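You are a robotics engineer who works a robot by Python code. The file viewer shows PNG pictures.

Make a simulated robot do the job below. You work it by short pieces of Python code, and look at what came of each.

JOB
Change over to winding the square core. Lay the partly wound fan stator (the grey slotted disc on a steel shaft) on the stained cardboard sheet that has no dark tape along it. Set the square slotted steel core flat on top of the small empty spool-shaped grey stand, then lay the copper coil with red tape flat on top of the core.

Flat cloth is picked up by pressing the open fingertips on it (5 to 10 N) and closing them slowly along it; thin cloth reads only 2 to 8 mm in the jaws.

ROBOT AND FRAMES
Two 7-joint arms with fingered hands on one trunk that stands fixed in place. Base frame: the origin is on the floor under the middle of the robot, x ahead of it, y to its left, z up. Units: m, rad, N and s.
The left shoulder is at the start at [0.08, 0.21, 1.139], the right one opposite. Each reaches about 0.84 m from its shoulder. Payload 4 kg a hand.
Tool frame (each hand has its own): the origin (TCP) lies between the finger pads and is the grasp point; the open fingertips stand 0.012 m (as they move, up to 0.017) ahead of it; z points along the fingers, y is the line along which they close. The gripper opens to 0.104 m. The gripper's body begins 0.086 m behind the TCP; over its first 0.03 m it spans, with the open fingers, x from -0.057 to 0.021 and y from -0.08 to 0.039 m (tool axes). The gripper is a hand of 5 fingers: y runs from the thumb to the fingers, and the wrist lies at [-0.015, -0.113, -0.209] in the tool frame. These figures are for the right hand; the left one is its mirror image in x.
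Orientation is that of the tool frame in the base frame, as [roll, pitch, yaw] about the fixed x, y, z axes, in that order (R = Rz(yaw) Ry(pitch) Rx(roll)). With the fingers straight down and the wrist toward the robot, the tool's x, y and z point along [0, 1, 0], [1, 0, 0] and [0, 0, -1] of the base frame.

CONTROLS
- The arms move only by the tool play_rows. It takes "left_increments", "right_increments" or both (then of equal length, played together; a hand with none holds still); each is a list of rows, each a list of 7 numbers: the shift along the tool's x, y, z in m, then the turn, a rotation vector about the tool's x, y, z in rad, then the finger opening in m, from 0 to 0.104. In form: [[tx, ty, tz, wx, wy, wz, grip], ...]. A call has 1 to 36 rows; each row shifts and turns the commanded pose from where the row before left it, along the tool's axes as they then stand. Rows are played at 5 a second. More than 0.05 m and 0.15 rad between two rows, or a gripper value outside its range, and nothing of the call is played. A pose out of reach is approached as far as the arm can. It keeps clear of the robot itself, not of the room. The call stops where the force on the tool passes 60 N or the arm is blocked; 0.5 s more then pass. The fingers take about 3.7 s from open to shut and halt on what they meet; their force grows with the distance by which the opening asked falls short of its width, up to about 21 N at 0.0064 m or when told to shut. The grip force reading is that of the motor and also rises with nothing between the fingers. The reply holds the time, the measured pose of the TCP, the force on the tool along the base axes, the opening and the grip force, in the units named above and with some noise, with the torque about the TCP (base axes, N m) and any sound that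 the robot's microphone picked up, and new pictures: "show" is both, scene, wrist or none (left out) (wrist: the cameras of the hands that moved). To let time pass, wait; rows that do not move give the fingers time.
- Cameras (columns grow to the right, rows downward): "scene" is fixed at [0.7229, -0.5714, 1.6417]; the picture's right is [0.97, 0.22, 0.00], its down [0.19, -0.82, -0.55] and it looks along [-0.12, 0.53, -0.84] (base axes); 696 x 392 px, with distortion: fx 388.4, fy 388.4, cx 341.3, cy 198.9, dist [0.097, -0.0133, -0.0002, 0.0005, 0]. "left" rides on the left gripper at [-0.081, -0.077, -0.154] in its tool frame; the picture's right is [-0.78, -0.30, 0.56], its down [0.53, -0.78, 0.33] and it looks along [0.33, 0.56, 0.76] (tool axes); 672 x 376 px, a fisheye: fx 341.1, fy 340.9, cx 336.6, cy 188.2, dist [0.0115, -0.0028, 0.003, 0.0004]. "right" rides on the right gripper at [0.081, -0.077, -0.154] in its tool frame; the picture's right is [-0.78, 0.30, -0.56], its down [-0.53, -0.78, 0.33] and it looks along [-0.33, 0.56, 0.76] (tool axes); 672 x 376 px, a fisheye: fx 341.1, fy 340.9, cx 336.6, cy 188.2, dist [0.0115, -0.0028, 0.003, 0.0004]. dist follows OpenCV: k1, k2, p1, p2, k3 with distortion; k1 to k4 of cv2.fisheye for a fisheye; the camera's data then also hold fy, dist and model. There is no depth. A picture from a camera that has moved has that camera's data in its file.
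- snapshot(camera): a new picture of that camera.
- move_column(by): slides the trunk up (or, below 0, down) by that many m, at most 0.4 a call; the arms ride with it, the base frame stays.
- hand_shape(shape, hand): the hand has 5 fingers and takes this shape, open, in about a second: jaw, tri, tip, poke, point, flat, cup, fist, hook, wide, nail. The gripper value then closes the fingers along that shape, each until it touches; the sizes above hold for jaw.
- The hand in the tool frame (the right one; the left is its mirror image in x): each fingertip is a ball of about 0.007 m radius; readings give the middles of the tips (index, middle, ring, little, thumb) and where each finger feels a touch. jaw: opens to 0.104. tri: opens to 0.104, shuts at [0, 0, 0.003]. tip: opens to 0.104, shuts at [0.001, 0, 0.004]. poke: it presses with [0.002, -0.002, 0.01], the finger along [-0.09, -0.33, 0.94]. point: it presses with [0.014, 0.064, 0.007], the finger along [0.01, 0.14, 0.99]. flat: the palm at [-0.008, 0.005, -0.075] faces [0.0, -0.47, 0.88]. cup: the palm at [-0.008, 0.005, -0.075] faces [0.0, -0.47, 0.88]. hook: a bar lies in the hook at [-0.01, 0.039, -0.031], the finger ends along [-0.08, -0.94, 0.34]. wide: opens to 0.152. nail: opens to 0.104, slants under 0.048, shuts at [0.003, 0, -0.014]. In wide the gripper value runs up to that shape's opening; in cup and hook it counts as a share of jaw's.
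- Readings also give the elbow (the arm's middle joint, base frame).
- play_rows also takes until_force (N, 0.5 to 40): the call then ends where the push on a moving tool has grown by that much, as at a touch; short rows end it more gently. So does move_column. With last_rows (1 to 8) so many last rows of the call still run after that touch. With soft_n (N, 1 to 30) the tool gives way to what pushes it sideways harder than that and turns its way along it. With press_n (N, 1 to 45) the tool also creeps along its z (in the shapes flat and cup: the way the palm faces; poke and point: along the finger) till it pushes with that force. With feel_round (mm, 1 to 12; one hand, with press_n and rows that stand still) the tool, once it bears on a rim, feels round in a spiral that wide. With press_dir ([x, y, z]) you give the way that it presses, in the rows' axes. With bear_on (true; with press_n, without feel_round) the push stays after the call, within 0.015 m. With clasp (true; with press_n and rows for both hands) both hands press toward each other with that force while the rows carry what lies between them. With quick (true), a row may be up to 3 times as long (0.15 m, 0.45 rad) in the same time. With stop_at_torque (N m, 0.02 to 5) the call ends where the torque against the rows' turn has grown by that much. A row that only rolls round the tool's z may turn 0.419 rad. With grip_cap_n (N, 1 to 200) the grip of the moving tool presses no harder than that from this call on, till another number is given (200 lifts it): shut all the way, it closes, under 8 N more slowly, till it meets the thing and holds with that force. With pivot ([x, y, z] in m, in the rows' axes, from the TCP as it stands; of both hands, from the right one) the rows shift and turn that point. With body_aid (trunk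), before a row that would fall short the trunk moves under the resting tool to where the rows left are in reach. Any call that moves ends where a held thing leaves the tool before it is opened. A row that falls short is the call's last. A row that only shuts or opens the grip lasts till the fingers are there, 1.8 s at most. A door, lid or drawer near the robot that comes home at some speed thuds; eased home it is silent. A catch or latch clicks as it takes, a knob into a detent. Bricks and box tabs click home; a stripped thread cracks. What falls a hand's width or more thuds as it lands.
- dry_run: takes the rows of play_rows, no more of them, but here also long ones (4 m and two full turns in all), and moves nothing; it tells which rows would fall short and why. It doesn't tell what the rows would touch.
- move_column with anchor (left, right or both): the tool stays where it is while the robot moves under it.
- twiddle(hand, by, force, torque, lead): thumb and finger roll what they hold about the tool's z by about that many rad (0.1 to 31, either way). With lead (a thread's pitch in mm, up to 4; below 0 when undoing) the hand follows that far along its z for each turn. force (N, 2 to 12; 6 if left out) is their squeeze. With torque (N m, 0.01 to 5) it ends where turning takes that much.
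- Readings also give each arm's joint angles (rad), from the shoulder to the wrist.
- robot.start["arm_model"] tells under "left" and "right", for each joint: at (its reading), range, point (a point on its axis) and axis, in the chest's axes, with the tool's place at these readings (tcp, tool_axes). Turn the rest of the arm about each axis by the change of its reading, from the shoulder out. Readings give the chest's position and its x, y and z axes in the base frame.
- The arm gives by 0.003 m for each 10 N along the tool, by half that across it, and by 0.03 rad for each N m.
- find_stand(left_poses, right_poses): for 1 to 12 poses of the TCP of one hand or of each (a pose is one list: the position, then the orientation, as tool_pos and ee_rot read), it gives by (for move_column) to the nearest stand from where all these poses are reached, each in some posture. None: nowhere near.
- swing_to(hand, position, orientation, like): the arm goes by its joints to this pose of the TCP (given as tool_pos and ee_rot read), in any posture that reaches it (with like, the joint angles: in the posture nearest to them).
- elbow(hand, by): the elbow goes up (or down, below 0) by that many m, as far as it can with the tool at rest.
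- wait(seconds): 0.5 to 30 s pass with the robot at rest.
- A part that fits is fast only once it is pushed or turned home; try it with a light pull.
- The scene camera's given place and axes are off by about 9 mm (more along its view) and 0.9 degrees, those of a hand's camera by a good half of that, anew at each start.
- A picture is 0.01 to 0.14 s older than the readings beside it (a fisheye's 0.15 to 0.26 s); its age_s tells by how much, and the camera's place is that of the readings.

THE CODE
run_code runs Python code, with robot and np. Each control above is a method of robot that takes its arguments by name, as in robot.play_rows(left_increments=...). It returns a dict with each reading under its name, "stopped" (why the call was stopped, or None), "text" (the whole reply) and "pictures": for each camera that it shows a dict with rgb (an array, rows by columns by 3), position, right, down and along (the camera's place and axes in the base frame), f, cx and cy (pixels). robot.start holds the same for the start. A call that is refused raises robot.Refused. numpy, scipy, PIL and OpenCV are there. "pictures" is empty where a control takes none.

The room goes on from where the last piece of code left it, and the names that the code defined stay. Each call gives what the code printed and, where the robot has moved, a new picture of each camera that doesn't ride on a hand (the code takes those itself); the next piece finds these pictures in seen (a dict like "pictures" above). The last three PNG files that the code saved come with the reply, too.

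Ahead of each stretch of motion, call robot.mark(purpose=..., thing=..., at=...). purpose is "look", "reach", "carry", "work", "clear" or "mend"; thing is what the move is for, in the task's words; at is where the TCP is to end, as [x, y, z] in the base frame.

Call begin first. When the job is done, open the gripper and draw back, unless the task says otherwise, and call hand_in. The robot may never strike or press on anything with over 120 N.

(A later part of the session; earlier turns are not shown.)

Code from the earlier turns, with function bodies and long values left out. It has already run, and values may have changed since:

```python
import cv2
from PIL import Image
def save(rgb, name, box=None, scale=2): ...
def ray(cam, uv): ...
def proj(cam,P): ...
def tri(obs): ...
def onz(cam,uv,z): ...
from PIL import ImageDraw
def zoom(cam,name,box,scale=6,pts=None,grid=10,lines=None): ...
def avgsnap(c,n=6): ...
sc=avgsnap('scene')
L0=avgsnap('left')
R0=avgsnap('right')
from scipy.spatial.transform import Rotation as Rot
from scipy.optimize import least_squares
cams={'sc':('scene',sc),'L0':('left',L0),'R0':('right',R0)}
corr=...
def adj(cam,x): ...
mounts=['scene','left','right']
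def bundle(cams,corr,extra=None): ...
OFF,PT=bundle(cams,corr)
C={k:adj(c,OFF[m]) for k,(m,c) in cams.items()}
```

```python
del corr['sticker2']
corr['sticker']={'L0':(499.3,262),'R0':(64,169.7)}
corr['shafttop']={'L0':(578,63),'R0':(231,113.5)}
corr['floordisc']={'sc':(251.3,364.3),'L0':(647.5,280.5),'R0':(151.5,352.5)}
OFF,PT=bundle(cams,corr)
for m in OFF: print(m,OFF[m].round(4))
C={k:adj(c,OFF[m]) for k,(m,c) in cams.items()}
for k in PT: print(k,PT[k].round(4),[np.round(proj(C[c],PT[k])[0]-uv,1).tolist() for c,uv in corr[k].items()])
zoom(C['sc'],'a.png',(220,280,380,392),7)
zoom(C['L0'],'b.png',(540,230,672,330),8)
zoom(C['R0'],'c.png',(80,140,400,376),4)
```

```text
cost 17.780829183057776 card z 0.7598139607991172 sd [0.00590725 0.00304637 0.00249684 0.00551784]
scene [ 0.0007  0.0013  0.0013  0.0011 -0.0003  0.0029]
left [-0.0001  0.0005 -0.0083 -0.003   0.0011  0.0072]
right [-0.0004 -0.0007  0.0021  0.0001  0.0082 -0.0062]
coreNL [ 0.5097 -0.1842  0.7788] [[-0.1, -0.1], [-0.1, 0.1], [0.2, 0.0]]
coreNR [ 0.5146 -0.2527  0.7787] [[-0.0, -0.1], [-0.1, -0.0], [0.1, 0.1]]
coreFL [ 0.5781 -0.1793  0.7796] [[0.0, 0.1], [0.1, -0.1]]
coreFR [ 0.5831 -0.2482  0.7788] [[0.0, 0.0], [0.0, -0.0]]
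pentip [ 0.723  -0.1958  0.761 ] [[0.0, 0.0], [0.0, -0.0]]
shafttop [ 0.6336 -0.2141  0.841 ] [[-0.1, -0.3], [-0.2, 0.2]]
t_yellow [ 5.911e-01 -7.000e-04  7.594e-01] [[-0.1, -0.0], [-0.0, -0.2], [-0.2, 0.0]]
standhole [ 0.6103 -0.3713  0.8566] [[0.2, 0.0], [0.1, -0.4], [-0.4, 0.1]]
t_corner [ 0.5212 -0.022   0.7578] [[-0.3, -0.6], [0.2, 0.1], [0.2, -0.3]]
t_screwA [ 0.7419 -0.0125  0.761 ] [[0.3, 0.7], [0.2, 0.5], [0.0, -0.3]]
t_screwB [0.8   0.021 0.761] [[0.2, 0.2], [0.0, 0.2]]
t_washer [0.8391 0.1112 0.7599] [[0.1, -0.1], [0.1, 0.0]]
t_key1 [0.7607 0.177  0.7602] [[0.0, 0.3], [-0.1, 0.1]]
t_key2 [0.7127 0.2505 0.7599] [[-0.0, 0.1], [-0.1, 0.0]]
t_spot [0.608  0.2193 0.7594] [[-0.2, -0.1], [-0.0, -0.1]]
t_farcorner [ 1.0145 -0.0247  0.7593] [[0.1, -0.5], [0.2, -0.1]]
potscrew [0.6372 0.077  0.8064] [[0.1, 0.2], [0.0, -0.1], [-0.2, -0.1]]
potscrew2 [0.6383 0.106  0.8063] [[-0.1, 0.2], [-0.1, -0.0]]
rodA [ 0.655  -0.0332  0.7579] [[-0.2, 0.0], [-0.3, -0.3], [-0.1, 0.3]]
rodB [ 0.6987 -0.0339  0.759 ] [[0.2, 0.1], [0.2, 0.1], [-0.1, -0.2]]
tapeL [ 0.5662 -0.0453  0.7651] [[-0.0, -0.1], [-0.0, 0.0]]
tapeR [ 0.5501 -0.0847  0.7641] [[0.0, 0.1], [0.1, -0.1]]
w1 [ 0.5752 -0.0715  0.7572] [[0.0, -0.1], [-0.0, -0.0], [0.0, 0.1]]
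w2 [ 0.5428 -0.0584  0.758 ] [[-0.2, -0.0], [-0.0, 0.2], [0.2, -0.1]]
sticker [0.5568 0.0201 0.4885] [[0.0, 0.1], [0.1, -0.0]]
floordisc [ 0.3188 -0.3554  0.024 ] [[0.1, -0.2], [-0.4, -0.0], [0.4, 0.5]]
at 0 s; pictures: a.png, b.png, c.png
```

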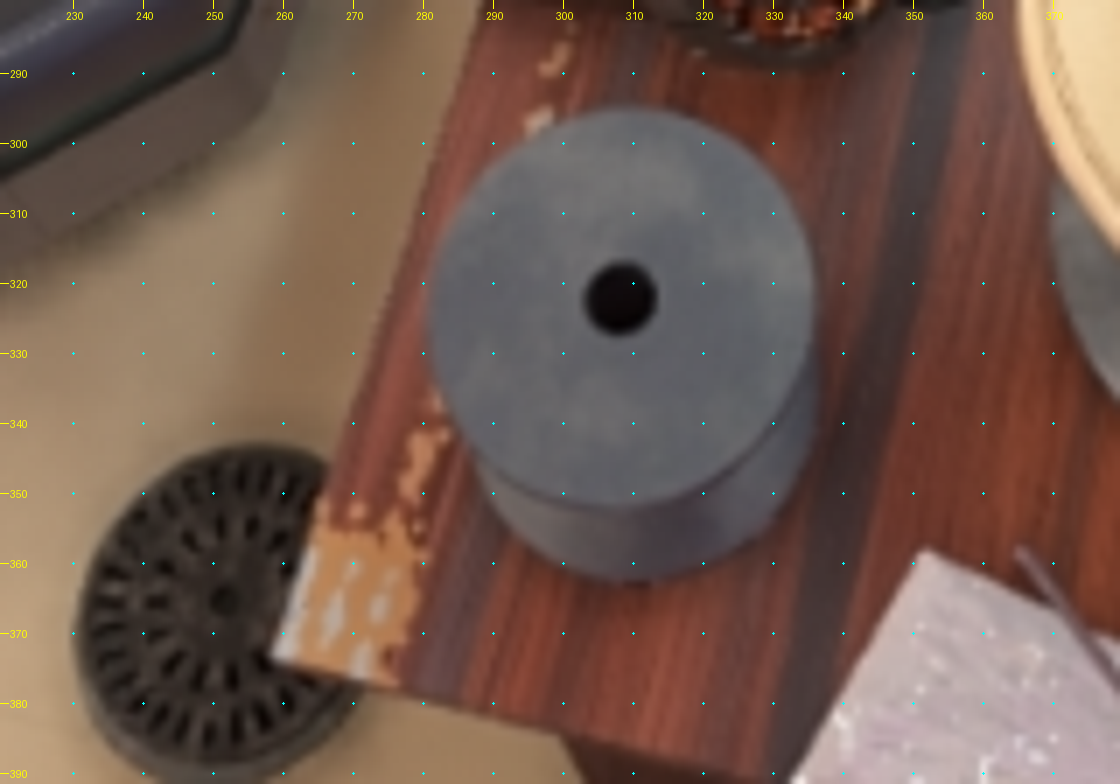

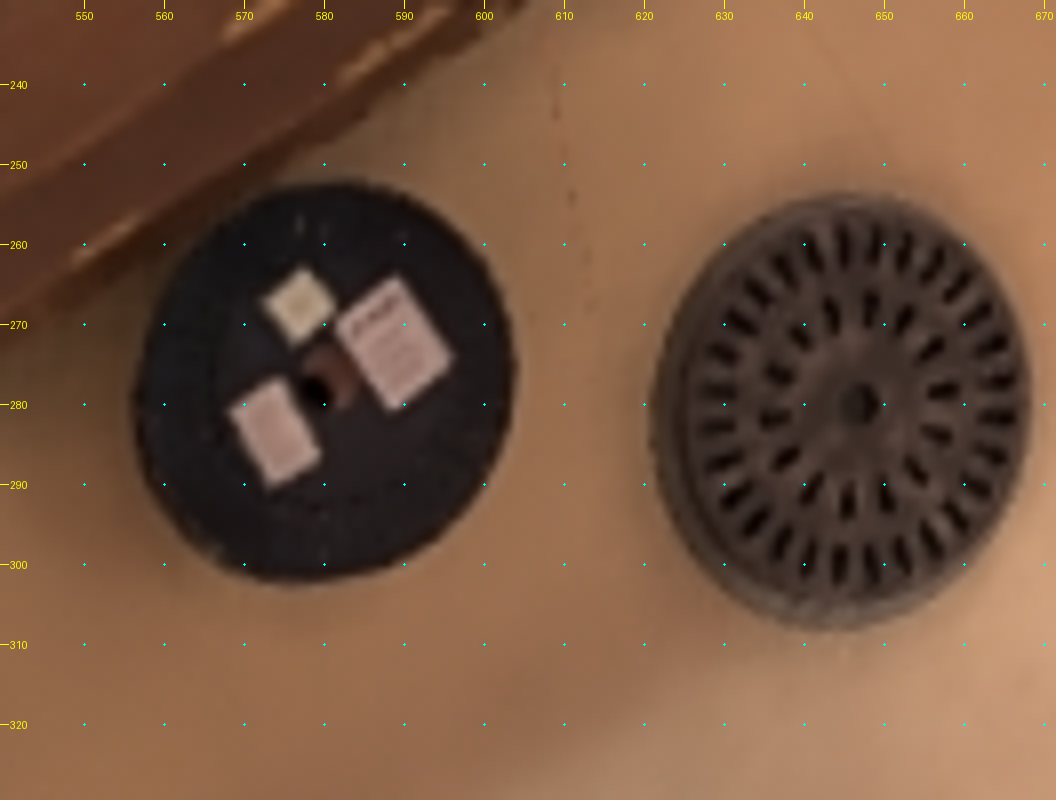

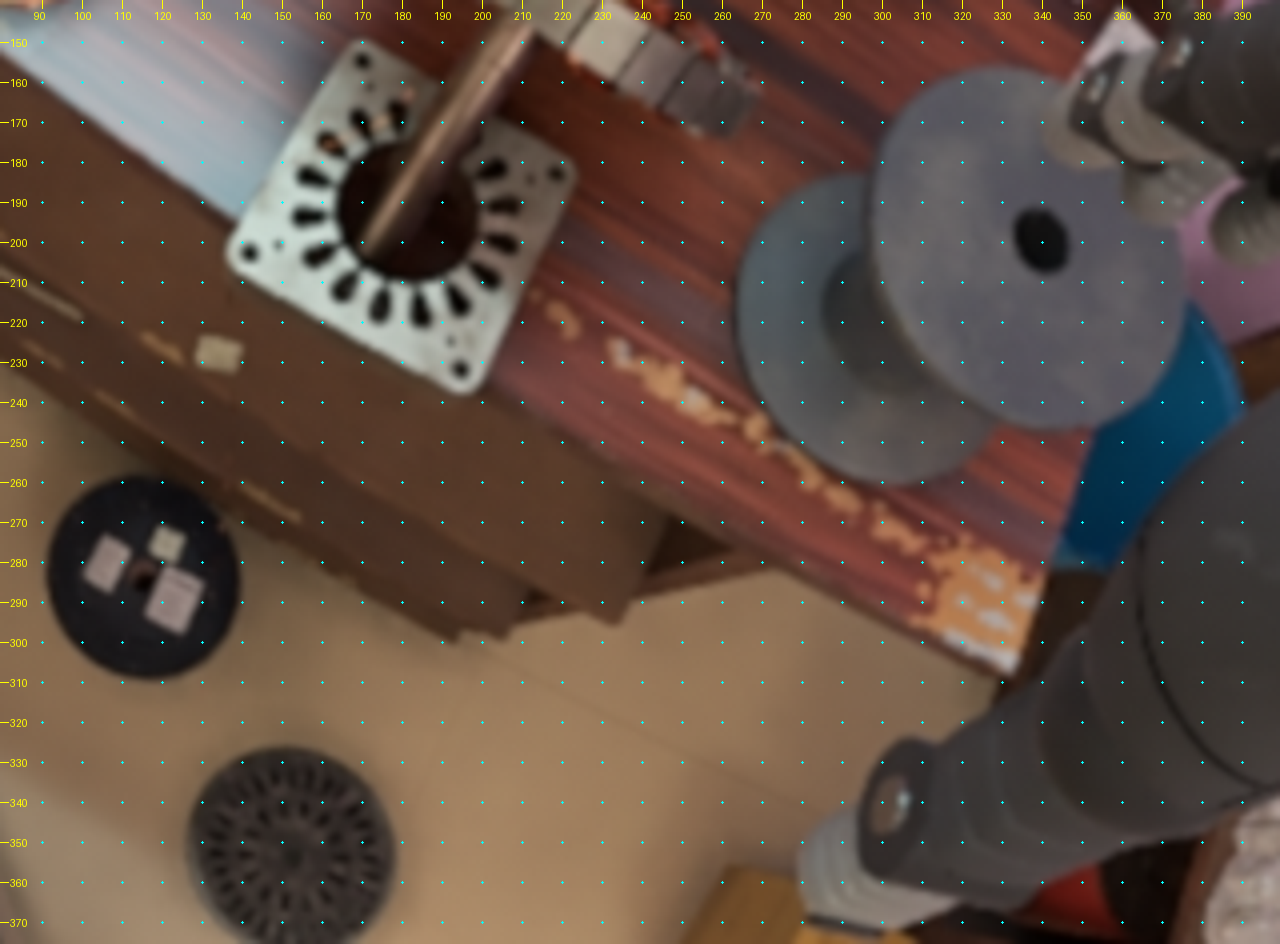

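```python
corr['floordisc']={'sc':(251.5,365.3),'L0':(647.2,280),'R0':(152.3,353.6)}
corr['floorlabel']={'L0':(576.8,267.7),'R0':(121.2,275.4)}
corr['tablecorner']={'sc':(258.2,373.3),'R0':(333.2,307.3)}
OFF,PT=bundle(cams,corr)
C={k:adj(c,OFF[m]) for k,(m,c) in cams.items()}
for m in OFF: print(m,OFF[m].round(4))
for k in ('coreNL','coreNR','coreFL','coreFR','standhole','tablecorner','floordisc','w1','w2','t_corner','shafttop'): print(k,PT[k].round(4))
def basis(a):
    a=np.array(a,float); a/=np.linalg.norm(a); u=np.cross([0,1,0.001],a); u/=np.linalg.norm(u); return u,np.cross(a,u),a
def circ(c,a,r,n=180):
    u,v,a=basis(a); t=np.linspace(0,2*np.pi,n)
    return np.array(c)+r*(np.outer(np.cos(t),u)+np.outer(np.sin(t),v))
def dpoly(poly,p):
    a=poly[:-1]; b=poly[1:]; d=b-a; t=np.clip(((p-a)*d).sum(1)/np.maximum((d*d).sum(1),1e-12),0,1)
    return np.min(np.linalg.norm(a+t[:,None]*d-p,axis=1))
from scipy.spatial import ConvexHull
sil=[(305.6,258),(306.2,250),(308,243),(313,235.5),(320,230),(329,227.7),(338,230),(345,237.5),(349,248),(306,266),(309,275),(313,282),(321,287.5),(330,289),(338,287),(345,281.5)]
bot={'L0':[(549,115.5),(555,115.7),(563,113.5),(573.5,109.5),(585,103.3),(597,97.5),(608.5,91),(619,83.5),(628,77.3),(634,71),(637.5,66)],
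'R0':[(166,106),(175,117),(184.5,124.3),(195,133.5),(207,142.5),(220.5,151.5),(233,159.5),(244.5,167),(254,172),(262,173)]}
top={'L0':[(541.5,104),(548,103),(556,101),(566,97),(577.5,91.5),(590,85),(601,77.5),(611.5,69.8),(620,63),(626,57),(629.5,51.5)],
'R0':[(174,94.5),(184.5,103),(193.5,111),(204.3,119.8),(217,128.5),(230,138),(242,146.5),(253,153.5),(268,163)],'sc':[(313,250),(312.5,260),(314,270),(316.5,238)]}
def axis(el,az): return np.array([np.cos(el)*np.cos(az),np.cos(el)*np.sin(az),np.sin(el)])
def res(x):
    c=x[:3]; a=axis(x[3],x[4]); r,h=x[5:7]
    T=circ(c+a*h/2,a,r); B=circ(c-a*h/2,a,r); out=[]
    for k,ps in top.items(): pl=proj(C[k],T); out+=[dpoly(pl,np.array(p)) for p in ps]
    for k,ps in bot.items(): pl=proj(C[k],B); out+=[dpoly(pl,np.array(p)) for p in ps]
    pl=proj(C['sc'],np.r_[T,B]); hv=ConvexHull(pl).vertices; pl=pl[np.r_[hv,hv[0]]]
    out+=[dpoly(pl,np.array(p)) for p in sil]
    return out
s=least_squares(res,[0.615,-0.214,0.82,0.7,0,0.065,0.018],x_scale=[.01,.01,.01,.1,.1,.01,.01]); print(s.x,s.cost,np.degrees(s.x[3:5]))
Dc=s.x[:3]; Da=axis(*s.x[3:5]); Dr,Dh=s.x[5:7]
def stator_lines(c,a,lo=-0.105,hi=0.032,rs=0.0075):
    u,v,a=basis(a)
    return [circ(c+a*Dh/2,a,Dr),circ(c-a*Dh/2,a,Dr),circ(c+a*hi,a,rs),circ(c+a*lo,a,rs)]+[np.array([c+a*lo+s*rs*v,c+a*hi+s*rs*v]) for s in (1,-1)]
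ln=stator_lines(Dc,Da)
print(Dc-0.105*Da,(PT['shafttop']-Dc)@Da)
zoom(C['sc'],'a.png',(270,190,380,300),8,lines=ln)
zoom(C['L0'],'b.png',(490,30,672,235),5,lines=ln)
zoom(C['R0'],'c.png',(120,80,290,250),6,lines=ln)
```

```text
cost 15.741471111449961 card z 0.760642094449819 sd [0.00593746 0.0030567  0.00249346 0.00556437]
scene [ 0.0011  0.0009  0.0024  0.0009 -0.0008  0.0034]
left [-0.0004  0.0003 -0.0079 -0.0026  0.0022  0.008 ]
right [-0.0003 -0.0001  0.0025  0.0013  0.0074 -0.0048]
coreNL [ 0.5097 -0.1841  0.7793]
coreNR [ 0.5144 -0.2525  0.7793]
coreFL [ 0.578  -0.1792  0.7801]
coreFR [ 0.5829 -0.248   0.7795]
standhole [ 0.6099 -0.371   0.857 ]
tablecorner [ 0.5226 -0.4662  0.7577]
floordisc [ 0.3188 -0.3577  0.0191]
w1 [ 0.5752 -0.0716  0.7579]
w2 [ 0.5428 -0.0584  0.7586]
t_corner [ 0.5213 -0.0221  0.7585]
shafttop [ 0.6335 -0.2141  0.8412]
[ 0.61376906 -0.21449541  0.82195766  0.63575976 -0.02634417  0.06843635
  0.01630133] 8.801465301124363 [36.426351   -1.50941001]
[ 0.52931319 -0.21226998  0.75960981] 0.02729084592757862
at 0 s; pictures: a.png, b.png, c.png
```

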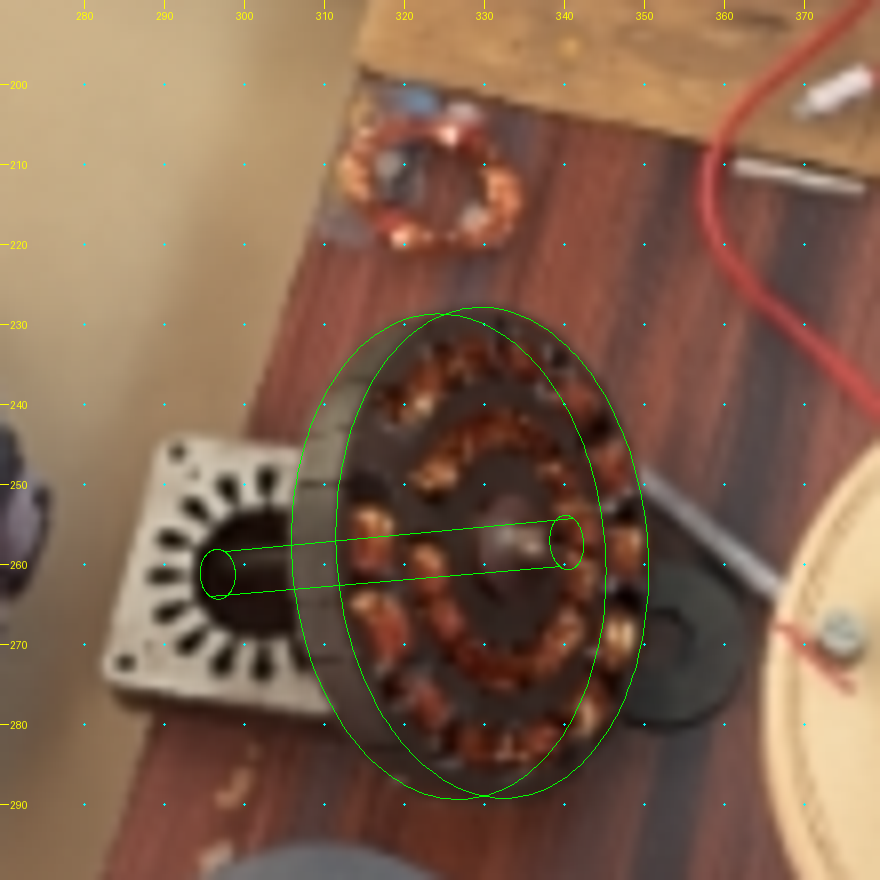

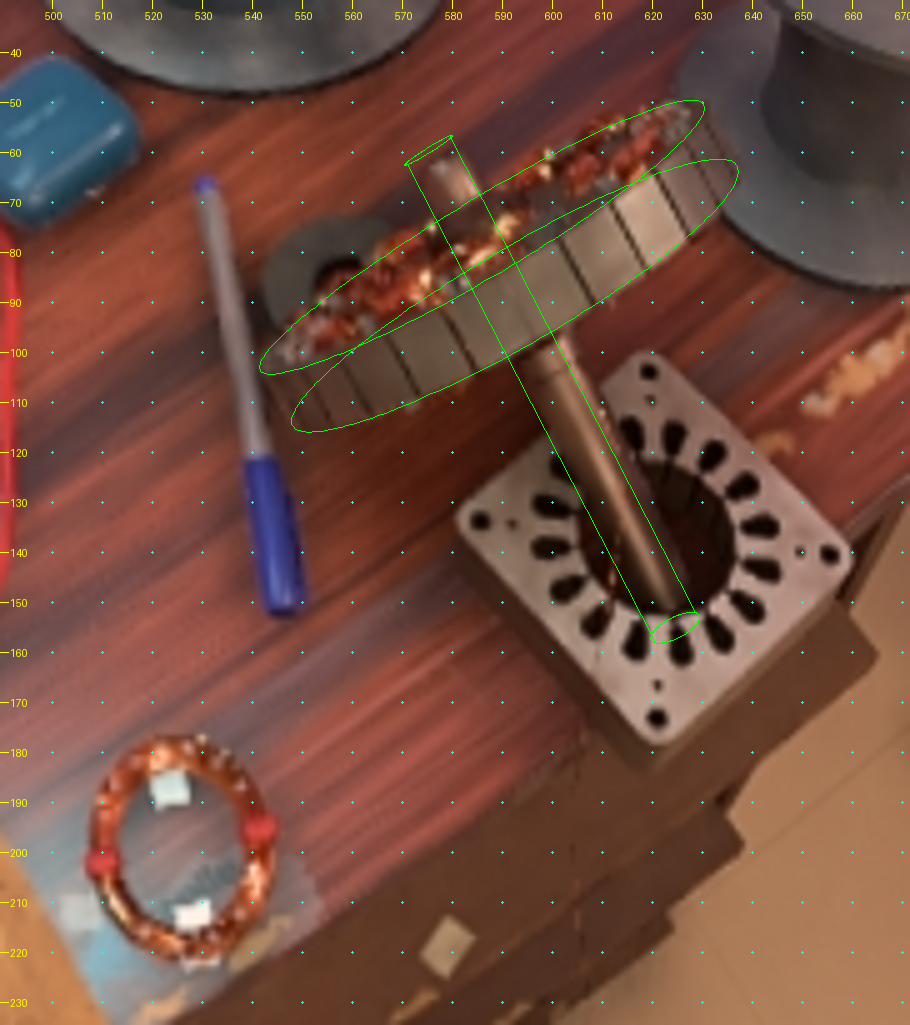

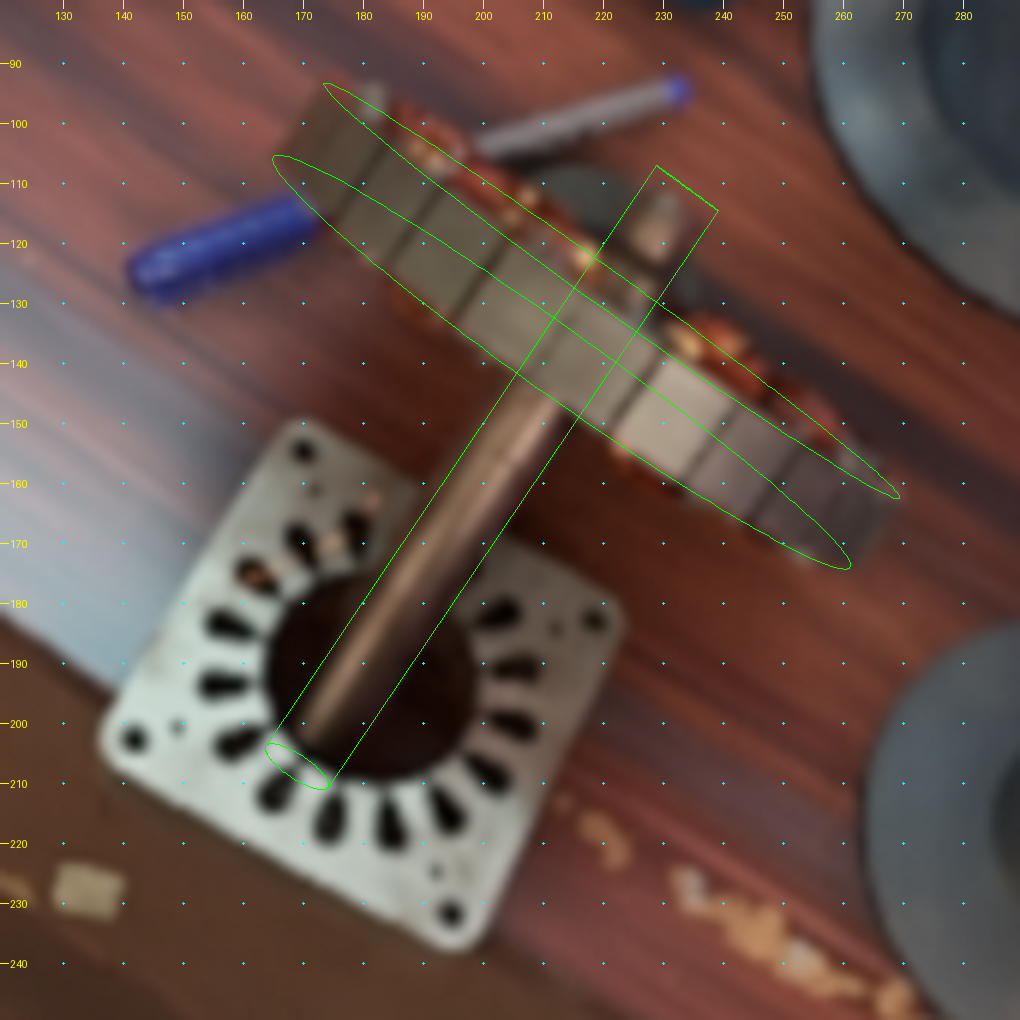

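```python
s_=C['sc']
for n,uv,z in [('card NL',(347,100.5),.76),('card FL',(503.5,123),.76),('card mid',(335,131),.76),('card NR',(314,198),.76),('key3',(400,119),.76),('key3tip',(403,113.5),.76),('key2 left',(394.5,135),.76),('pot top far',(369,150.3),.803),('pot left',(352,163),.803),('pot right',(385.5,163),.803),('ring',(353,269),.76),('ring edge',(362.5,269),.76),('standL',(281,324),.857),('standR',(336,324),.857)]:
    print(n,onz(s_,uv,z).round(4))
P,e=tri([(s_,(374.7,268.8)),(C['R0'],(372,37.5))]); print('wood screw',P,e, 'wood left edge',onz(s_,(365,275),P[2]-0.01))
def pose(r,h):
    return np.array(r[h+'_tool_pos'],float),Rot.from_euler('xyz',r[h+'_ee_rot'])
def ori(yaw=0,pitch=0,roll=0):
    R0_=Rot.from_matrix(np.array([[0,1,0],[1,0,0],[0,0,-1]]).T)
    return Rot.from_euler('z',yaw,degrees=True)*Rot.from_euler('y',-pitch,degrees=True)*Rot.from_euler('x',roll,degrees=True)*R0_
def rows_from(poses):
    rows=[]
    for (p0,r0,_),(p1,r1,g) in zip(poses[:-1],poses[1:]):
        rows.append([*map(float,r0.inv().apply(np.array(p1)-np.array(p0))),*map(float,(r0.inv()*r1).as_rotvec()),float(g)])
    return rows
last=robot.start
up=np.array([0,0,1.])-Da*Da[2]; up/=np.linalg.norm(up)
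Rg=ori(-1.5,36.4); print(Rg.as_matrix().round(3),Da,up)
G=Dc+up*0.032
for h,pl,yw in (('right',[0.60,0.255,0.85],30),('right',[0.60,0.255,0.85],45),('left',[0.61,0.25,0.85],0)):
    p,r=pose(last,h)
    ps=[(p,r,.1),(G+up*0.07,Rg,.07),(G,Rg,.07),(G+[0.01,0,0.1],Rg,.03),(np.array(pl)+[0,0,0.1],ori(yw,34),.03),(pl,ori(yw,34),.03)]
    print(h,robot.dry_run(**{h+'_increments':rows_from(ps)})['text'])
```

```text
card NL [0.5304 0.3609 0.76  ]
card FL [1.014 0.363 0.76 ]
card mid [0.5226 0.2249 0.76  ]
card NR [ 0.5228 -0.0247  0.76  ]
key3 [0.708  0.3165 0.76  ]
key3tip [0.7137 0.3417 0.76  ]
key2 left [0.7013 0.2476 0.76  ]
pot top far [0.6417 0.1361 0.803 ]
pot left [0.6046 0.0818 0.803 ]
pot right [0.6938 0.1016 0.803 ]
ring [ 0.6674 -0.2022  0.76  ]
ring edge [ 0.6898 -0.1971  0.76  ]
standL [ 0.5585 -0.386   0.857 ]
standR [ 0.6642 -0.3627  0.857 ]
wood screw [ 0.71978474 -0.28419705  0.97799284] [0.0003, 0.0003] wood left edge [ 0.70446776 -0.2958918   0.96799284]
[[ 0.026  0.805  0.593]
 [ 1.    -0.021 -0.016]
 [ 0.     0.593 -0.805]] [ 0.8043416  -0.02119462  0.593789  ] [-0.59358297  0.01564107  0.80462079]
right right hand would fall short: row 4, 5 (row 4: the arm would meet the other arm; short by 0.169 m and 0.192 rad; another posture of the arm reaches the last pose; with body_aid the robot looks for a place from which the rows are in reach)
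right fingertips at the last pose, as now bent (base frame): [[0.641, 0.286, 0.881], [0.65, 0.272, 0.881], [0.657, 0.256, 0.884], [0.654, 0.237, 0.899], [0.559, 0.232, 0.816]]
right right hand would fall short: row 4, 5 (row 4: the arm would meet the other arm; short by 0.134 m and 0.227 rad; another posture of the arm reaches the last pose; with body_aid the robot looks for a place from which the rows are in reach)
right fingertips at the last pose, as now bent (base frame): [[0.632, 0.295, 0.881], [0.645, 0.284, 0.881], [0.655, 0.27, 0.884], [0.657, 0.251, 0.899], [0.567, 0.222, 0.816]]
left every row is in reach
left fingertips at the last pose, as now bent (base frame): [[0.659, 0.246, 0.881], [0.661, 0.263, 0.881], [0.659, 0.28, 0.885], [0.646, 0.295, 0.899], [0.562, 0.252, 0.816]]
at 0 s; pictures: scene
```

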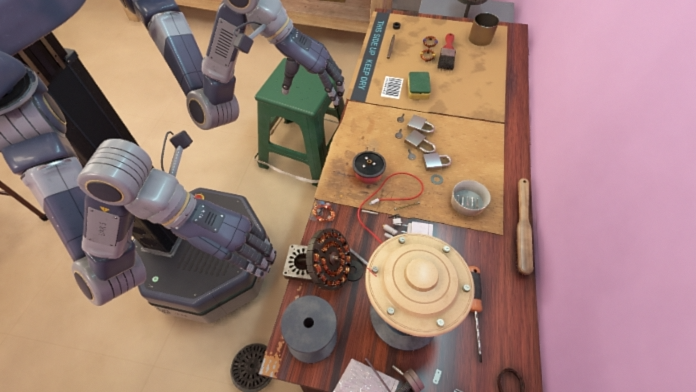

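```python
from scipy.spatial.transform import Slerp
def path(start,wps,step=0.035,astep=0.11,blend=0.04,n=None,nmin=3):
    """start,wps: (pos,Rot,grip). rounded polyline, eased in and out -> list of poses"""
    W=[start]+list(wps); P=np.array([w[0] for w in W],float); Rs=Rot.concatenate([w[1] for w in W]); Gs=np.array([w[2] for w in W],float)
    seg=np.array([max(np.linalg.norm(P[i+1]-P[i]),(Rs[i].inv()*Rs[i+1]).magnitude()*step/astep,1e-4) for i in range(len(W)-1)])
    S=np.r_[0,np.cumsum(seg)]; L=S[-1]; sl=Slerp(S,Rs)
    if n is None: n=max(nmin,int(np.ceil(L/step))+2)
    w=np.minimum(np.minimum(np.arange(n)+0.6,np.arange(n)[::-1]+0.6),2.2); ss=np.cumsum(w)/w.sum()*L
    out=[start]
    for s in ss:
        s=min(s,L); b=min(blend,s,L-s); q=np.clip(np.linspace(s-b,s+b,21),0,L)
        p=np.array([np.interp(q,S,P[:,k]).mean() for k in range(3)])
        out.append((p,sl(q).mean(),float(np.interp(s,S,Gs))))
    return out
grip={'left':0.104,'right':0.104}
def show(r,hs=('left','right')):
    print('t',r['time_s'],'stopped',r['stopped'])
    for l in r['text'].split('\n'):
        if any(l.startswith(h) for h in hs) or not l.startswith(('left','right','time_s','chest axes','trunk')): print(l)
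def go(left=None,right=None,step=0.035,astep=0.11,blend=0.04,n=None,dry=False,**kw):
    global last
    W={h:w for h,w in (('left',left),('right',right)) if w is not None}
    st={h:(*pose(last,h),grip[h]) for h in W}
    if n is None: n=max(len(path(st[h],W[h],step,astep,blend))-1 for h in W)
    a={h+'_increments':rows_from(path(st[h],W[h],step,astep,blend,n)) for h in W}
    if dry: print(n,robot.dry_run(**a)['text']); return
    last=robot.play_rows(**a,**kw)
    for h in W: grip[h]=W[h][-1][2]
    show(last,tuple(W)); return last
def hold(h,g,n=1,**kw):
    global last
    last=robot.play_rows(**{h+'_increments':[[0,0,0,0,0,0,g]]*n},**kw); grip[h]=g; show(last,(h,)); return last
pre=Dc+up*0.105
Lw=[(np.array([0.53,-0.12,0.965]),ori(-1,26),0.08),(pre,Rg,0.07)]
Rw=[(np.array([0.475,-0.45,1.006]),ori(0,0),0.104)]
go(Lw,Rw,dry=True)
robot.mark(purpose='reach',thing='partly wound fan stator',at=pre.tolist())
go(Lw,Rw)
L1=avgsnap('left'); R1=avgsnap('right')
save(L1['rgb'],'L1.png'); save(R1['rgb'],'R1.png')
```

```text
11 every row is in reach
left fingertips at the last pose, as now bent (base frame): [[0.599, -0.218, 0.94], [0.6, -0.202, 0.94], [0.599, -0.184, 0.944], [0.586, -0.169, 0.957], [0.504, -0.21, 0.871]]
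right fingertips at the last pose, as now bent (base frame): [[0.532, -0.443, 1.004], [0.533, -0.46, 1.003], [0.533, -0.477, 1.007], [0.531, -0.492, 1.026], [0.415, -0.449, 1.005]]
t 3.5 stopped None
left_tool_pos: [0.5516, -0.2102, 0.9087]
left_ee_rot: [2.505, -0.003, 1.544]
left_force: [-0.3, 0.2, 0.4]
left_wrist_torque: [-0.02, 0.0, 0.03]
left_finger_gap: 0.0691
left_gripper_force: 0.1
left_shape: jaw
left_fingertips: [[-0.0059, 0.0409, 0.004], [0.0112, 0.0418, 0.0041], [0.0263, 0.0434, 0.0001], [0.0411, 0.0437, -0.0129], [-0.0007, -0.043, 0.0034]]
left_joint angles: [-1.108, 0.761, 0.194, 1.105, -1.185, -1.058, 1.047]
left_elbow: [0.1635, 0.0354, 0.9043]
right_tool_pos: [0.4746, -0.4484, 1.007]
right_ee_rot: [-3.139, -0.002, 1.573]
right_force: [0.2, 0.9, 0.6]
right_wrist_torque: [0.02, 0.0, 0.02]
right_finger_gap: 0.1038
right_gripper_force: 0.0
right_shape: jaw
right_fingertips: [[0.0062, 0.0572, 0.0029], [-0.011, 0.0593, 0.0043], [-0.0279, 0.0593, -0.0005], [-0.0432, 0.0574, -0.019], [-0.0003, -0.0596, 0.0011]]
right_joint angles: [1.199, 1.107, -0.649, 1.623, 0.984, -1.752, -0.07]
right_elbow: [0.1631, -0.4583, 0.9899]
left joints allow a turn about the tool's z of: [2.793, -1.047]
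right joints allow a turn about the tool's z of: [1.745, -1.745]
chest position: [0.0022, -0.0029, 1.1397]
at 3 s; pictures: scene, L1.png, R1.png
```

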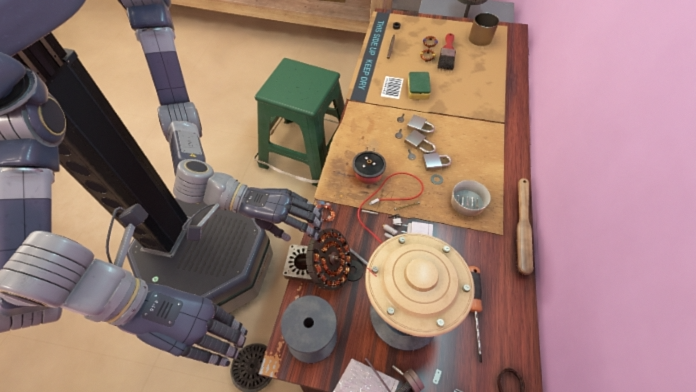

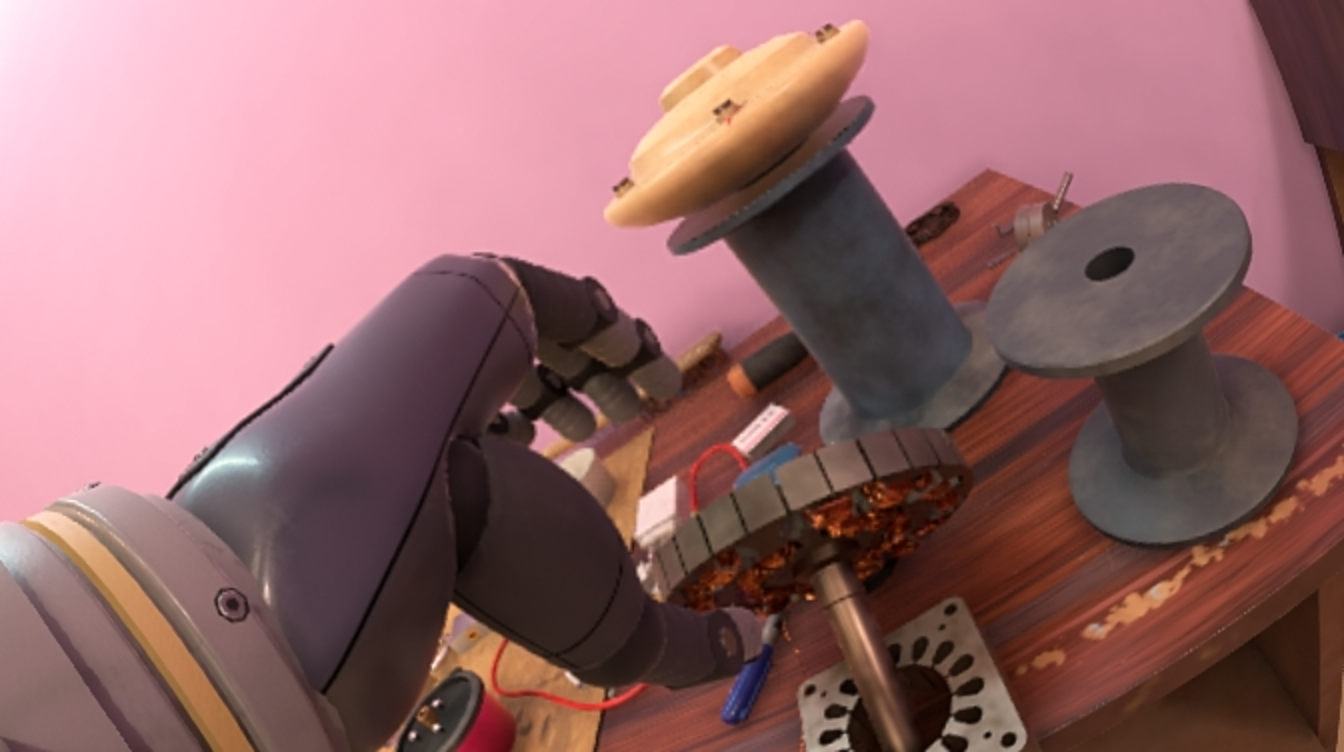

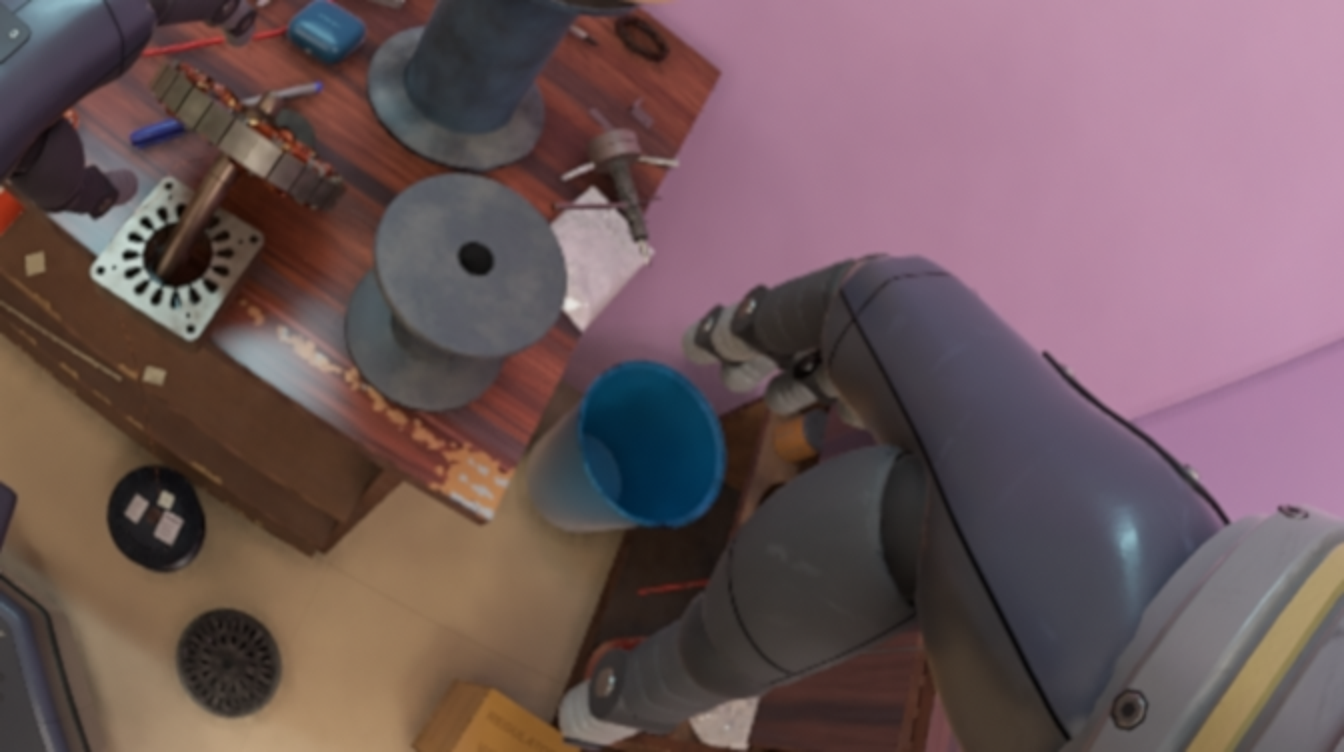

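```python
cams['L1']=('left',L1); cams['R1']=('right',R1)
C={k:adj(c,OFF[m]) for k,(m,c) in cams.items()}
pts=[PT[k] for k in ('coreNL','coreNR','coreFL','coreFR','standhole','tablecorner','pentip','floordisc','floorlabel','sticker')]
zoom(C['L1'],'a.png',(310,70,640,376),4,pts=pts,lines=stator_lines(Dc,Da,-0.098,0.027))
zoom(C['R1'],'b.png',(0,10,380,370),4,pts=pts)
zoom(C['L1'],'c.png',(320,200,530,376),6)
```

```text
at 3 s; pictures: a.png, b.png, c.png
```

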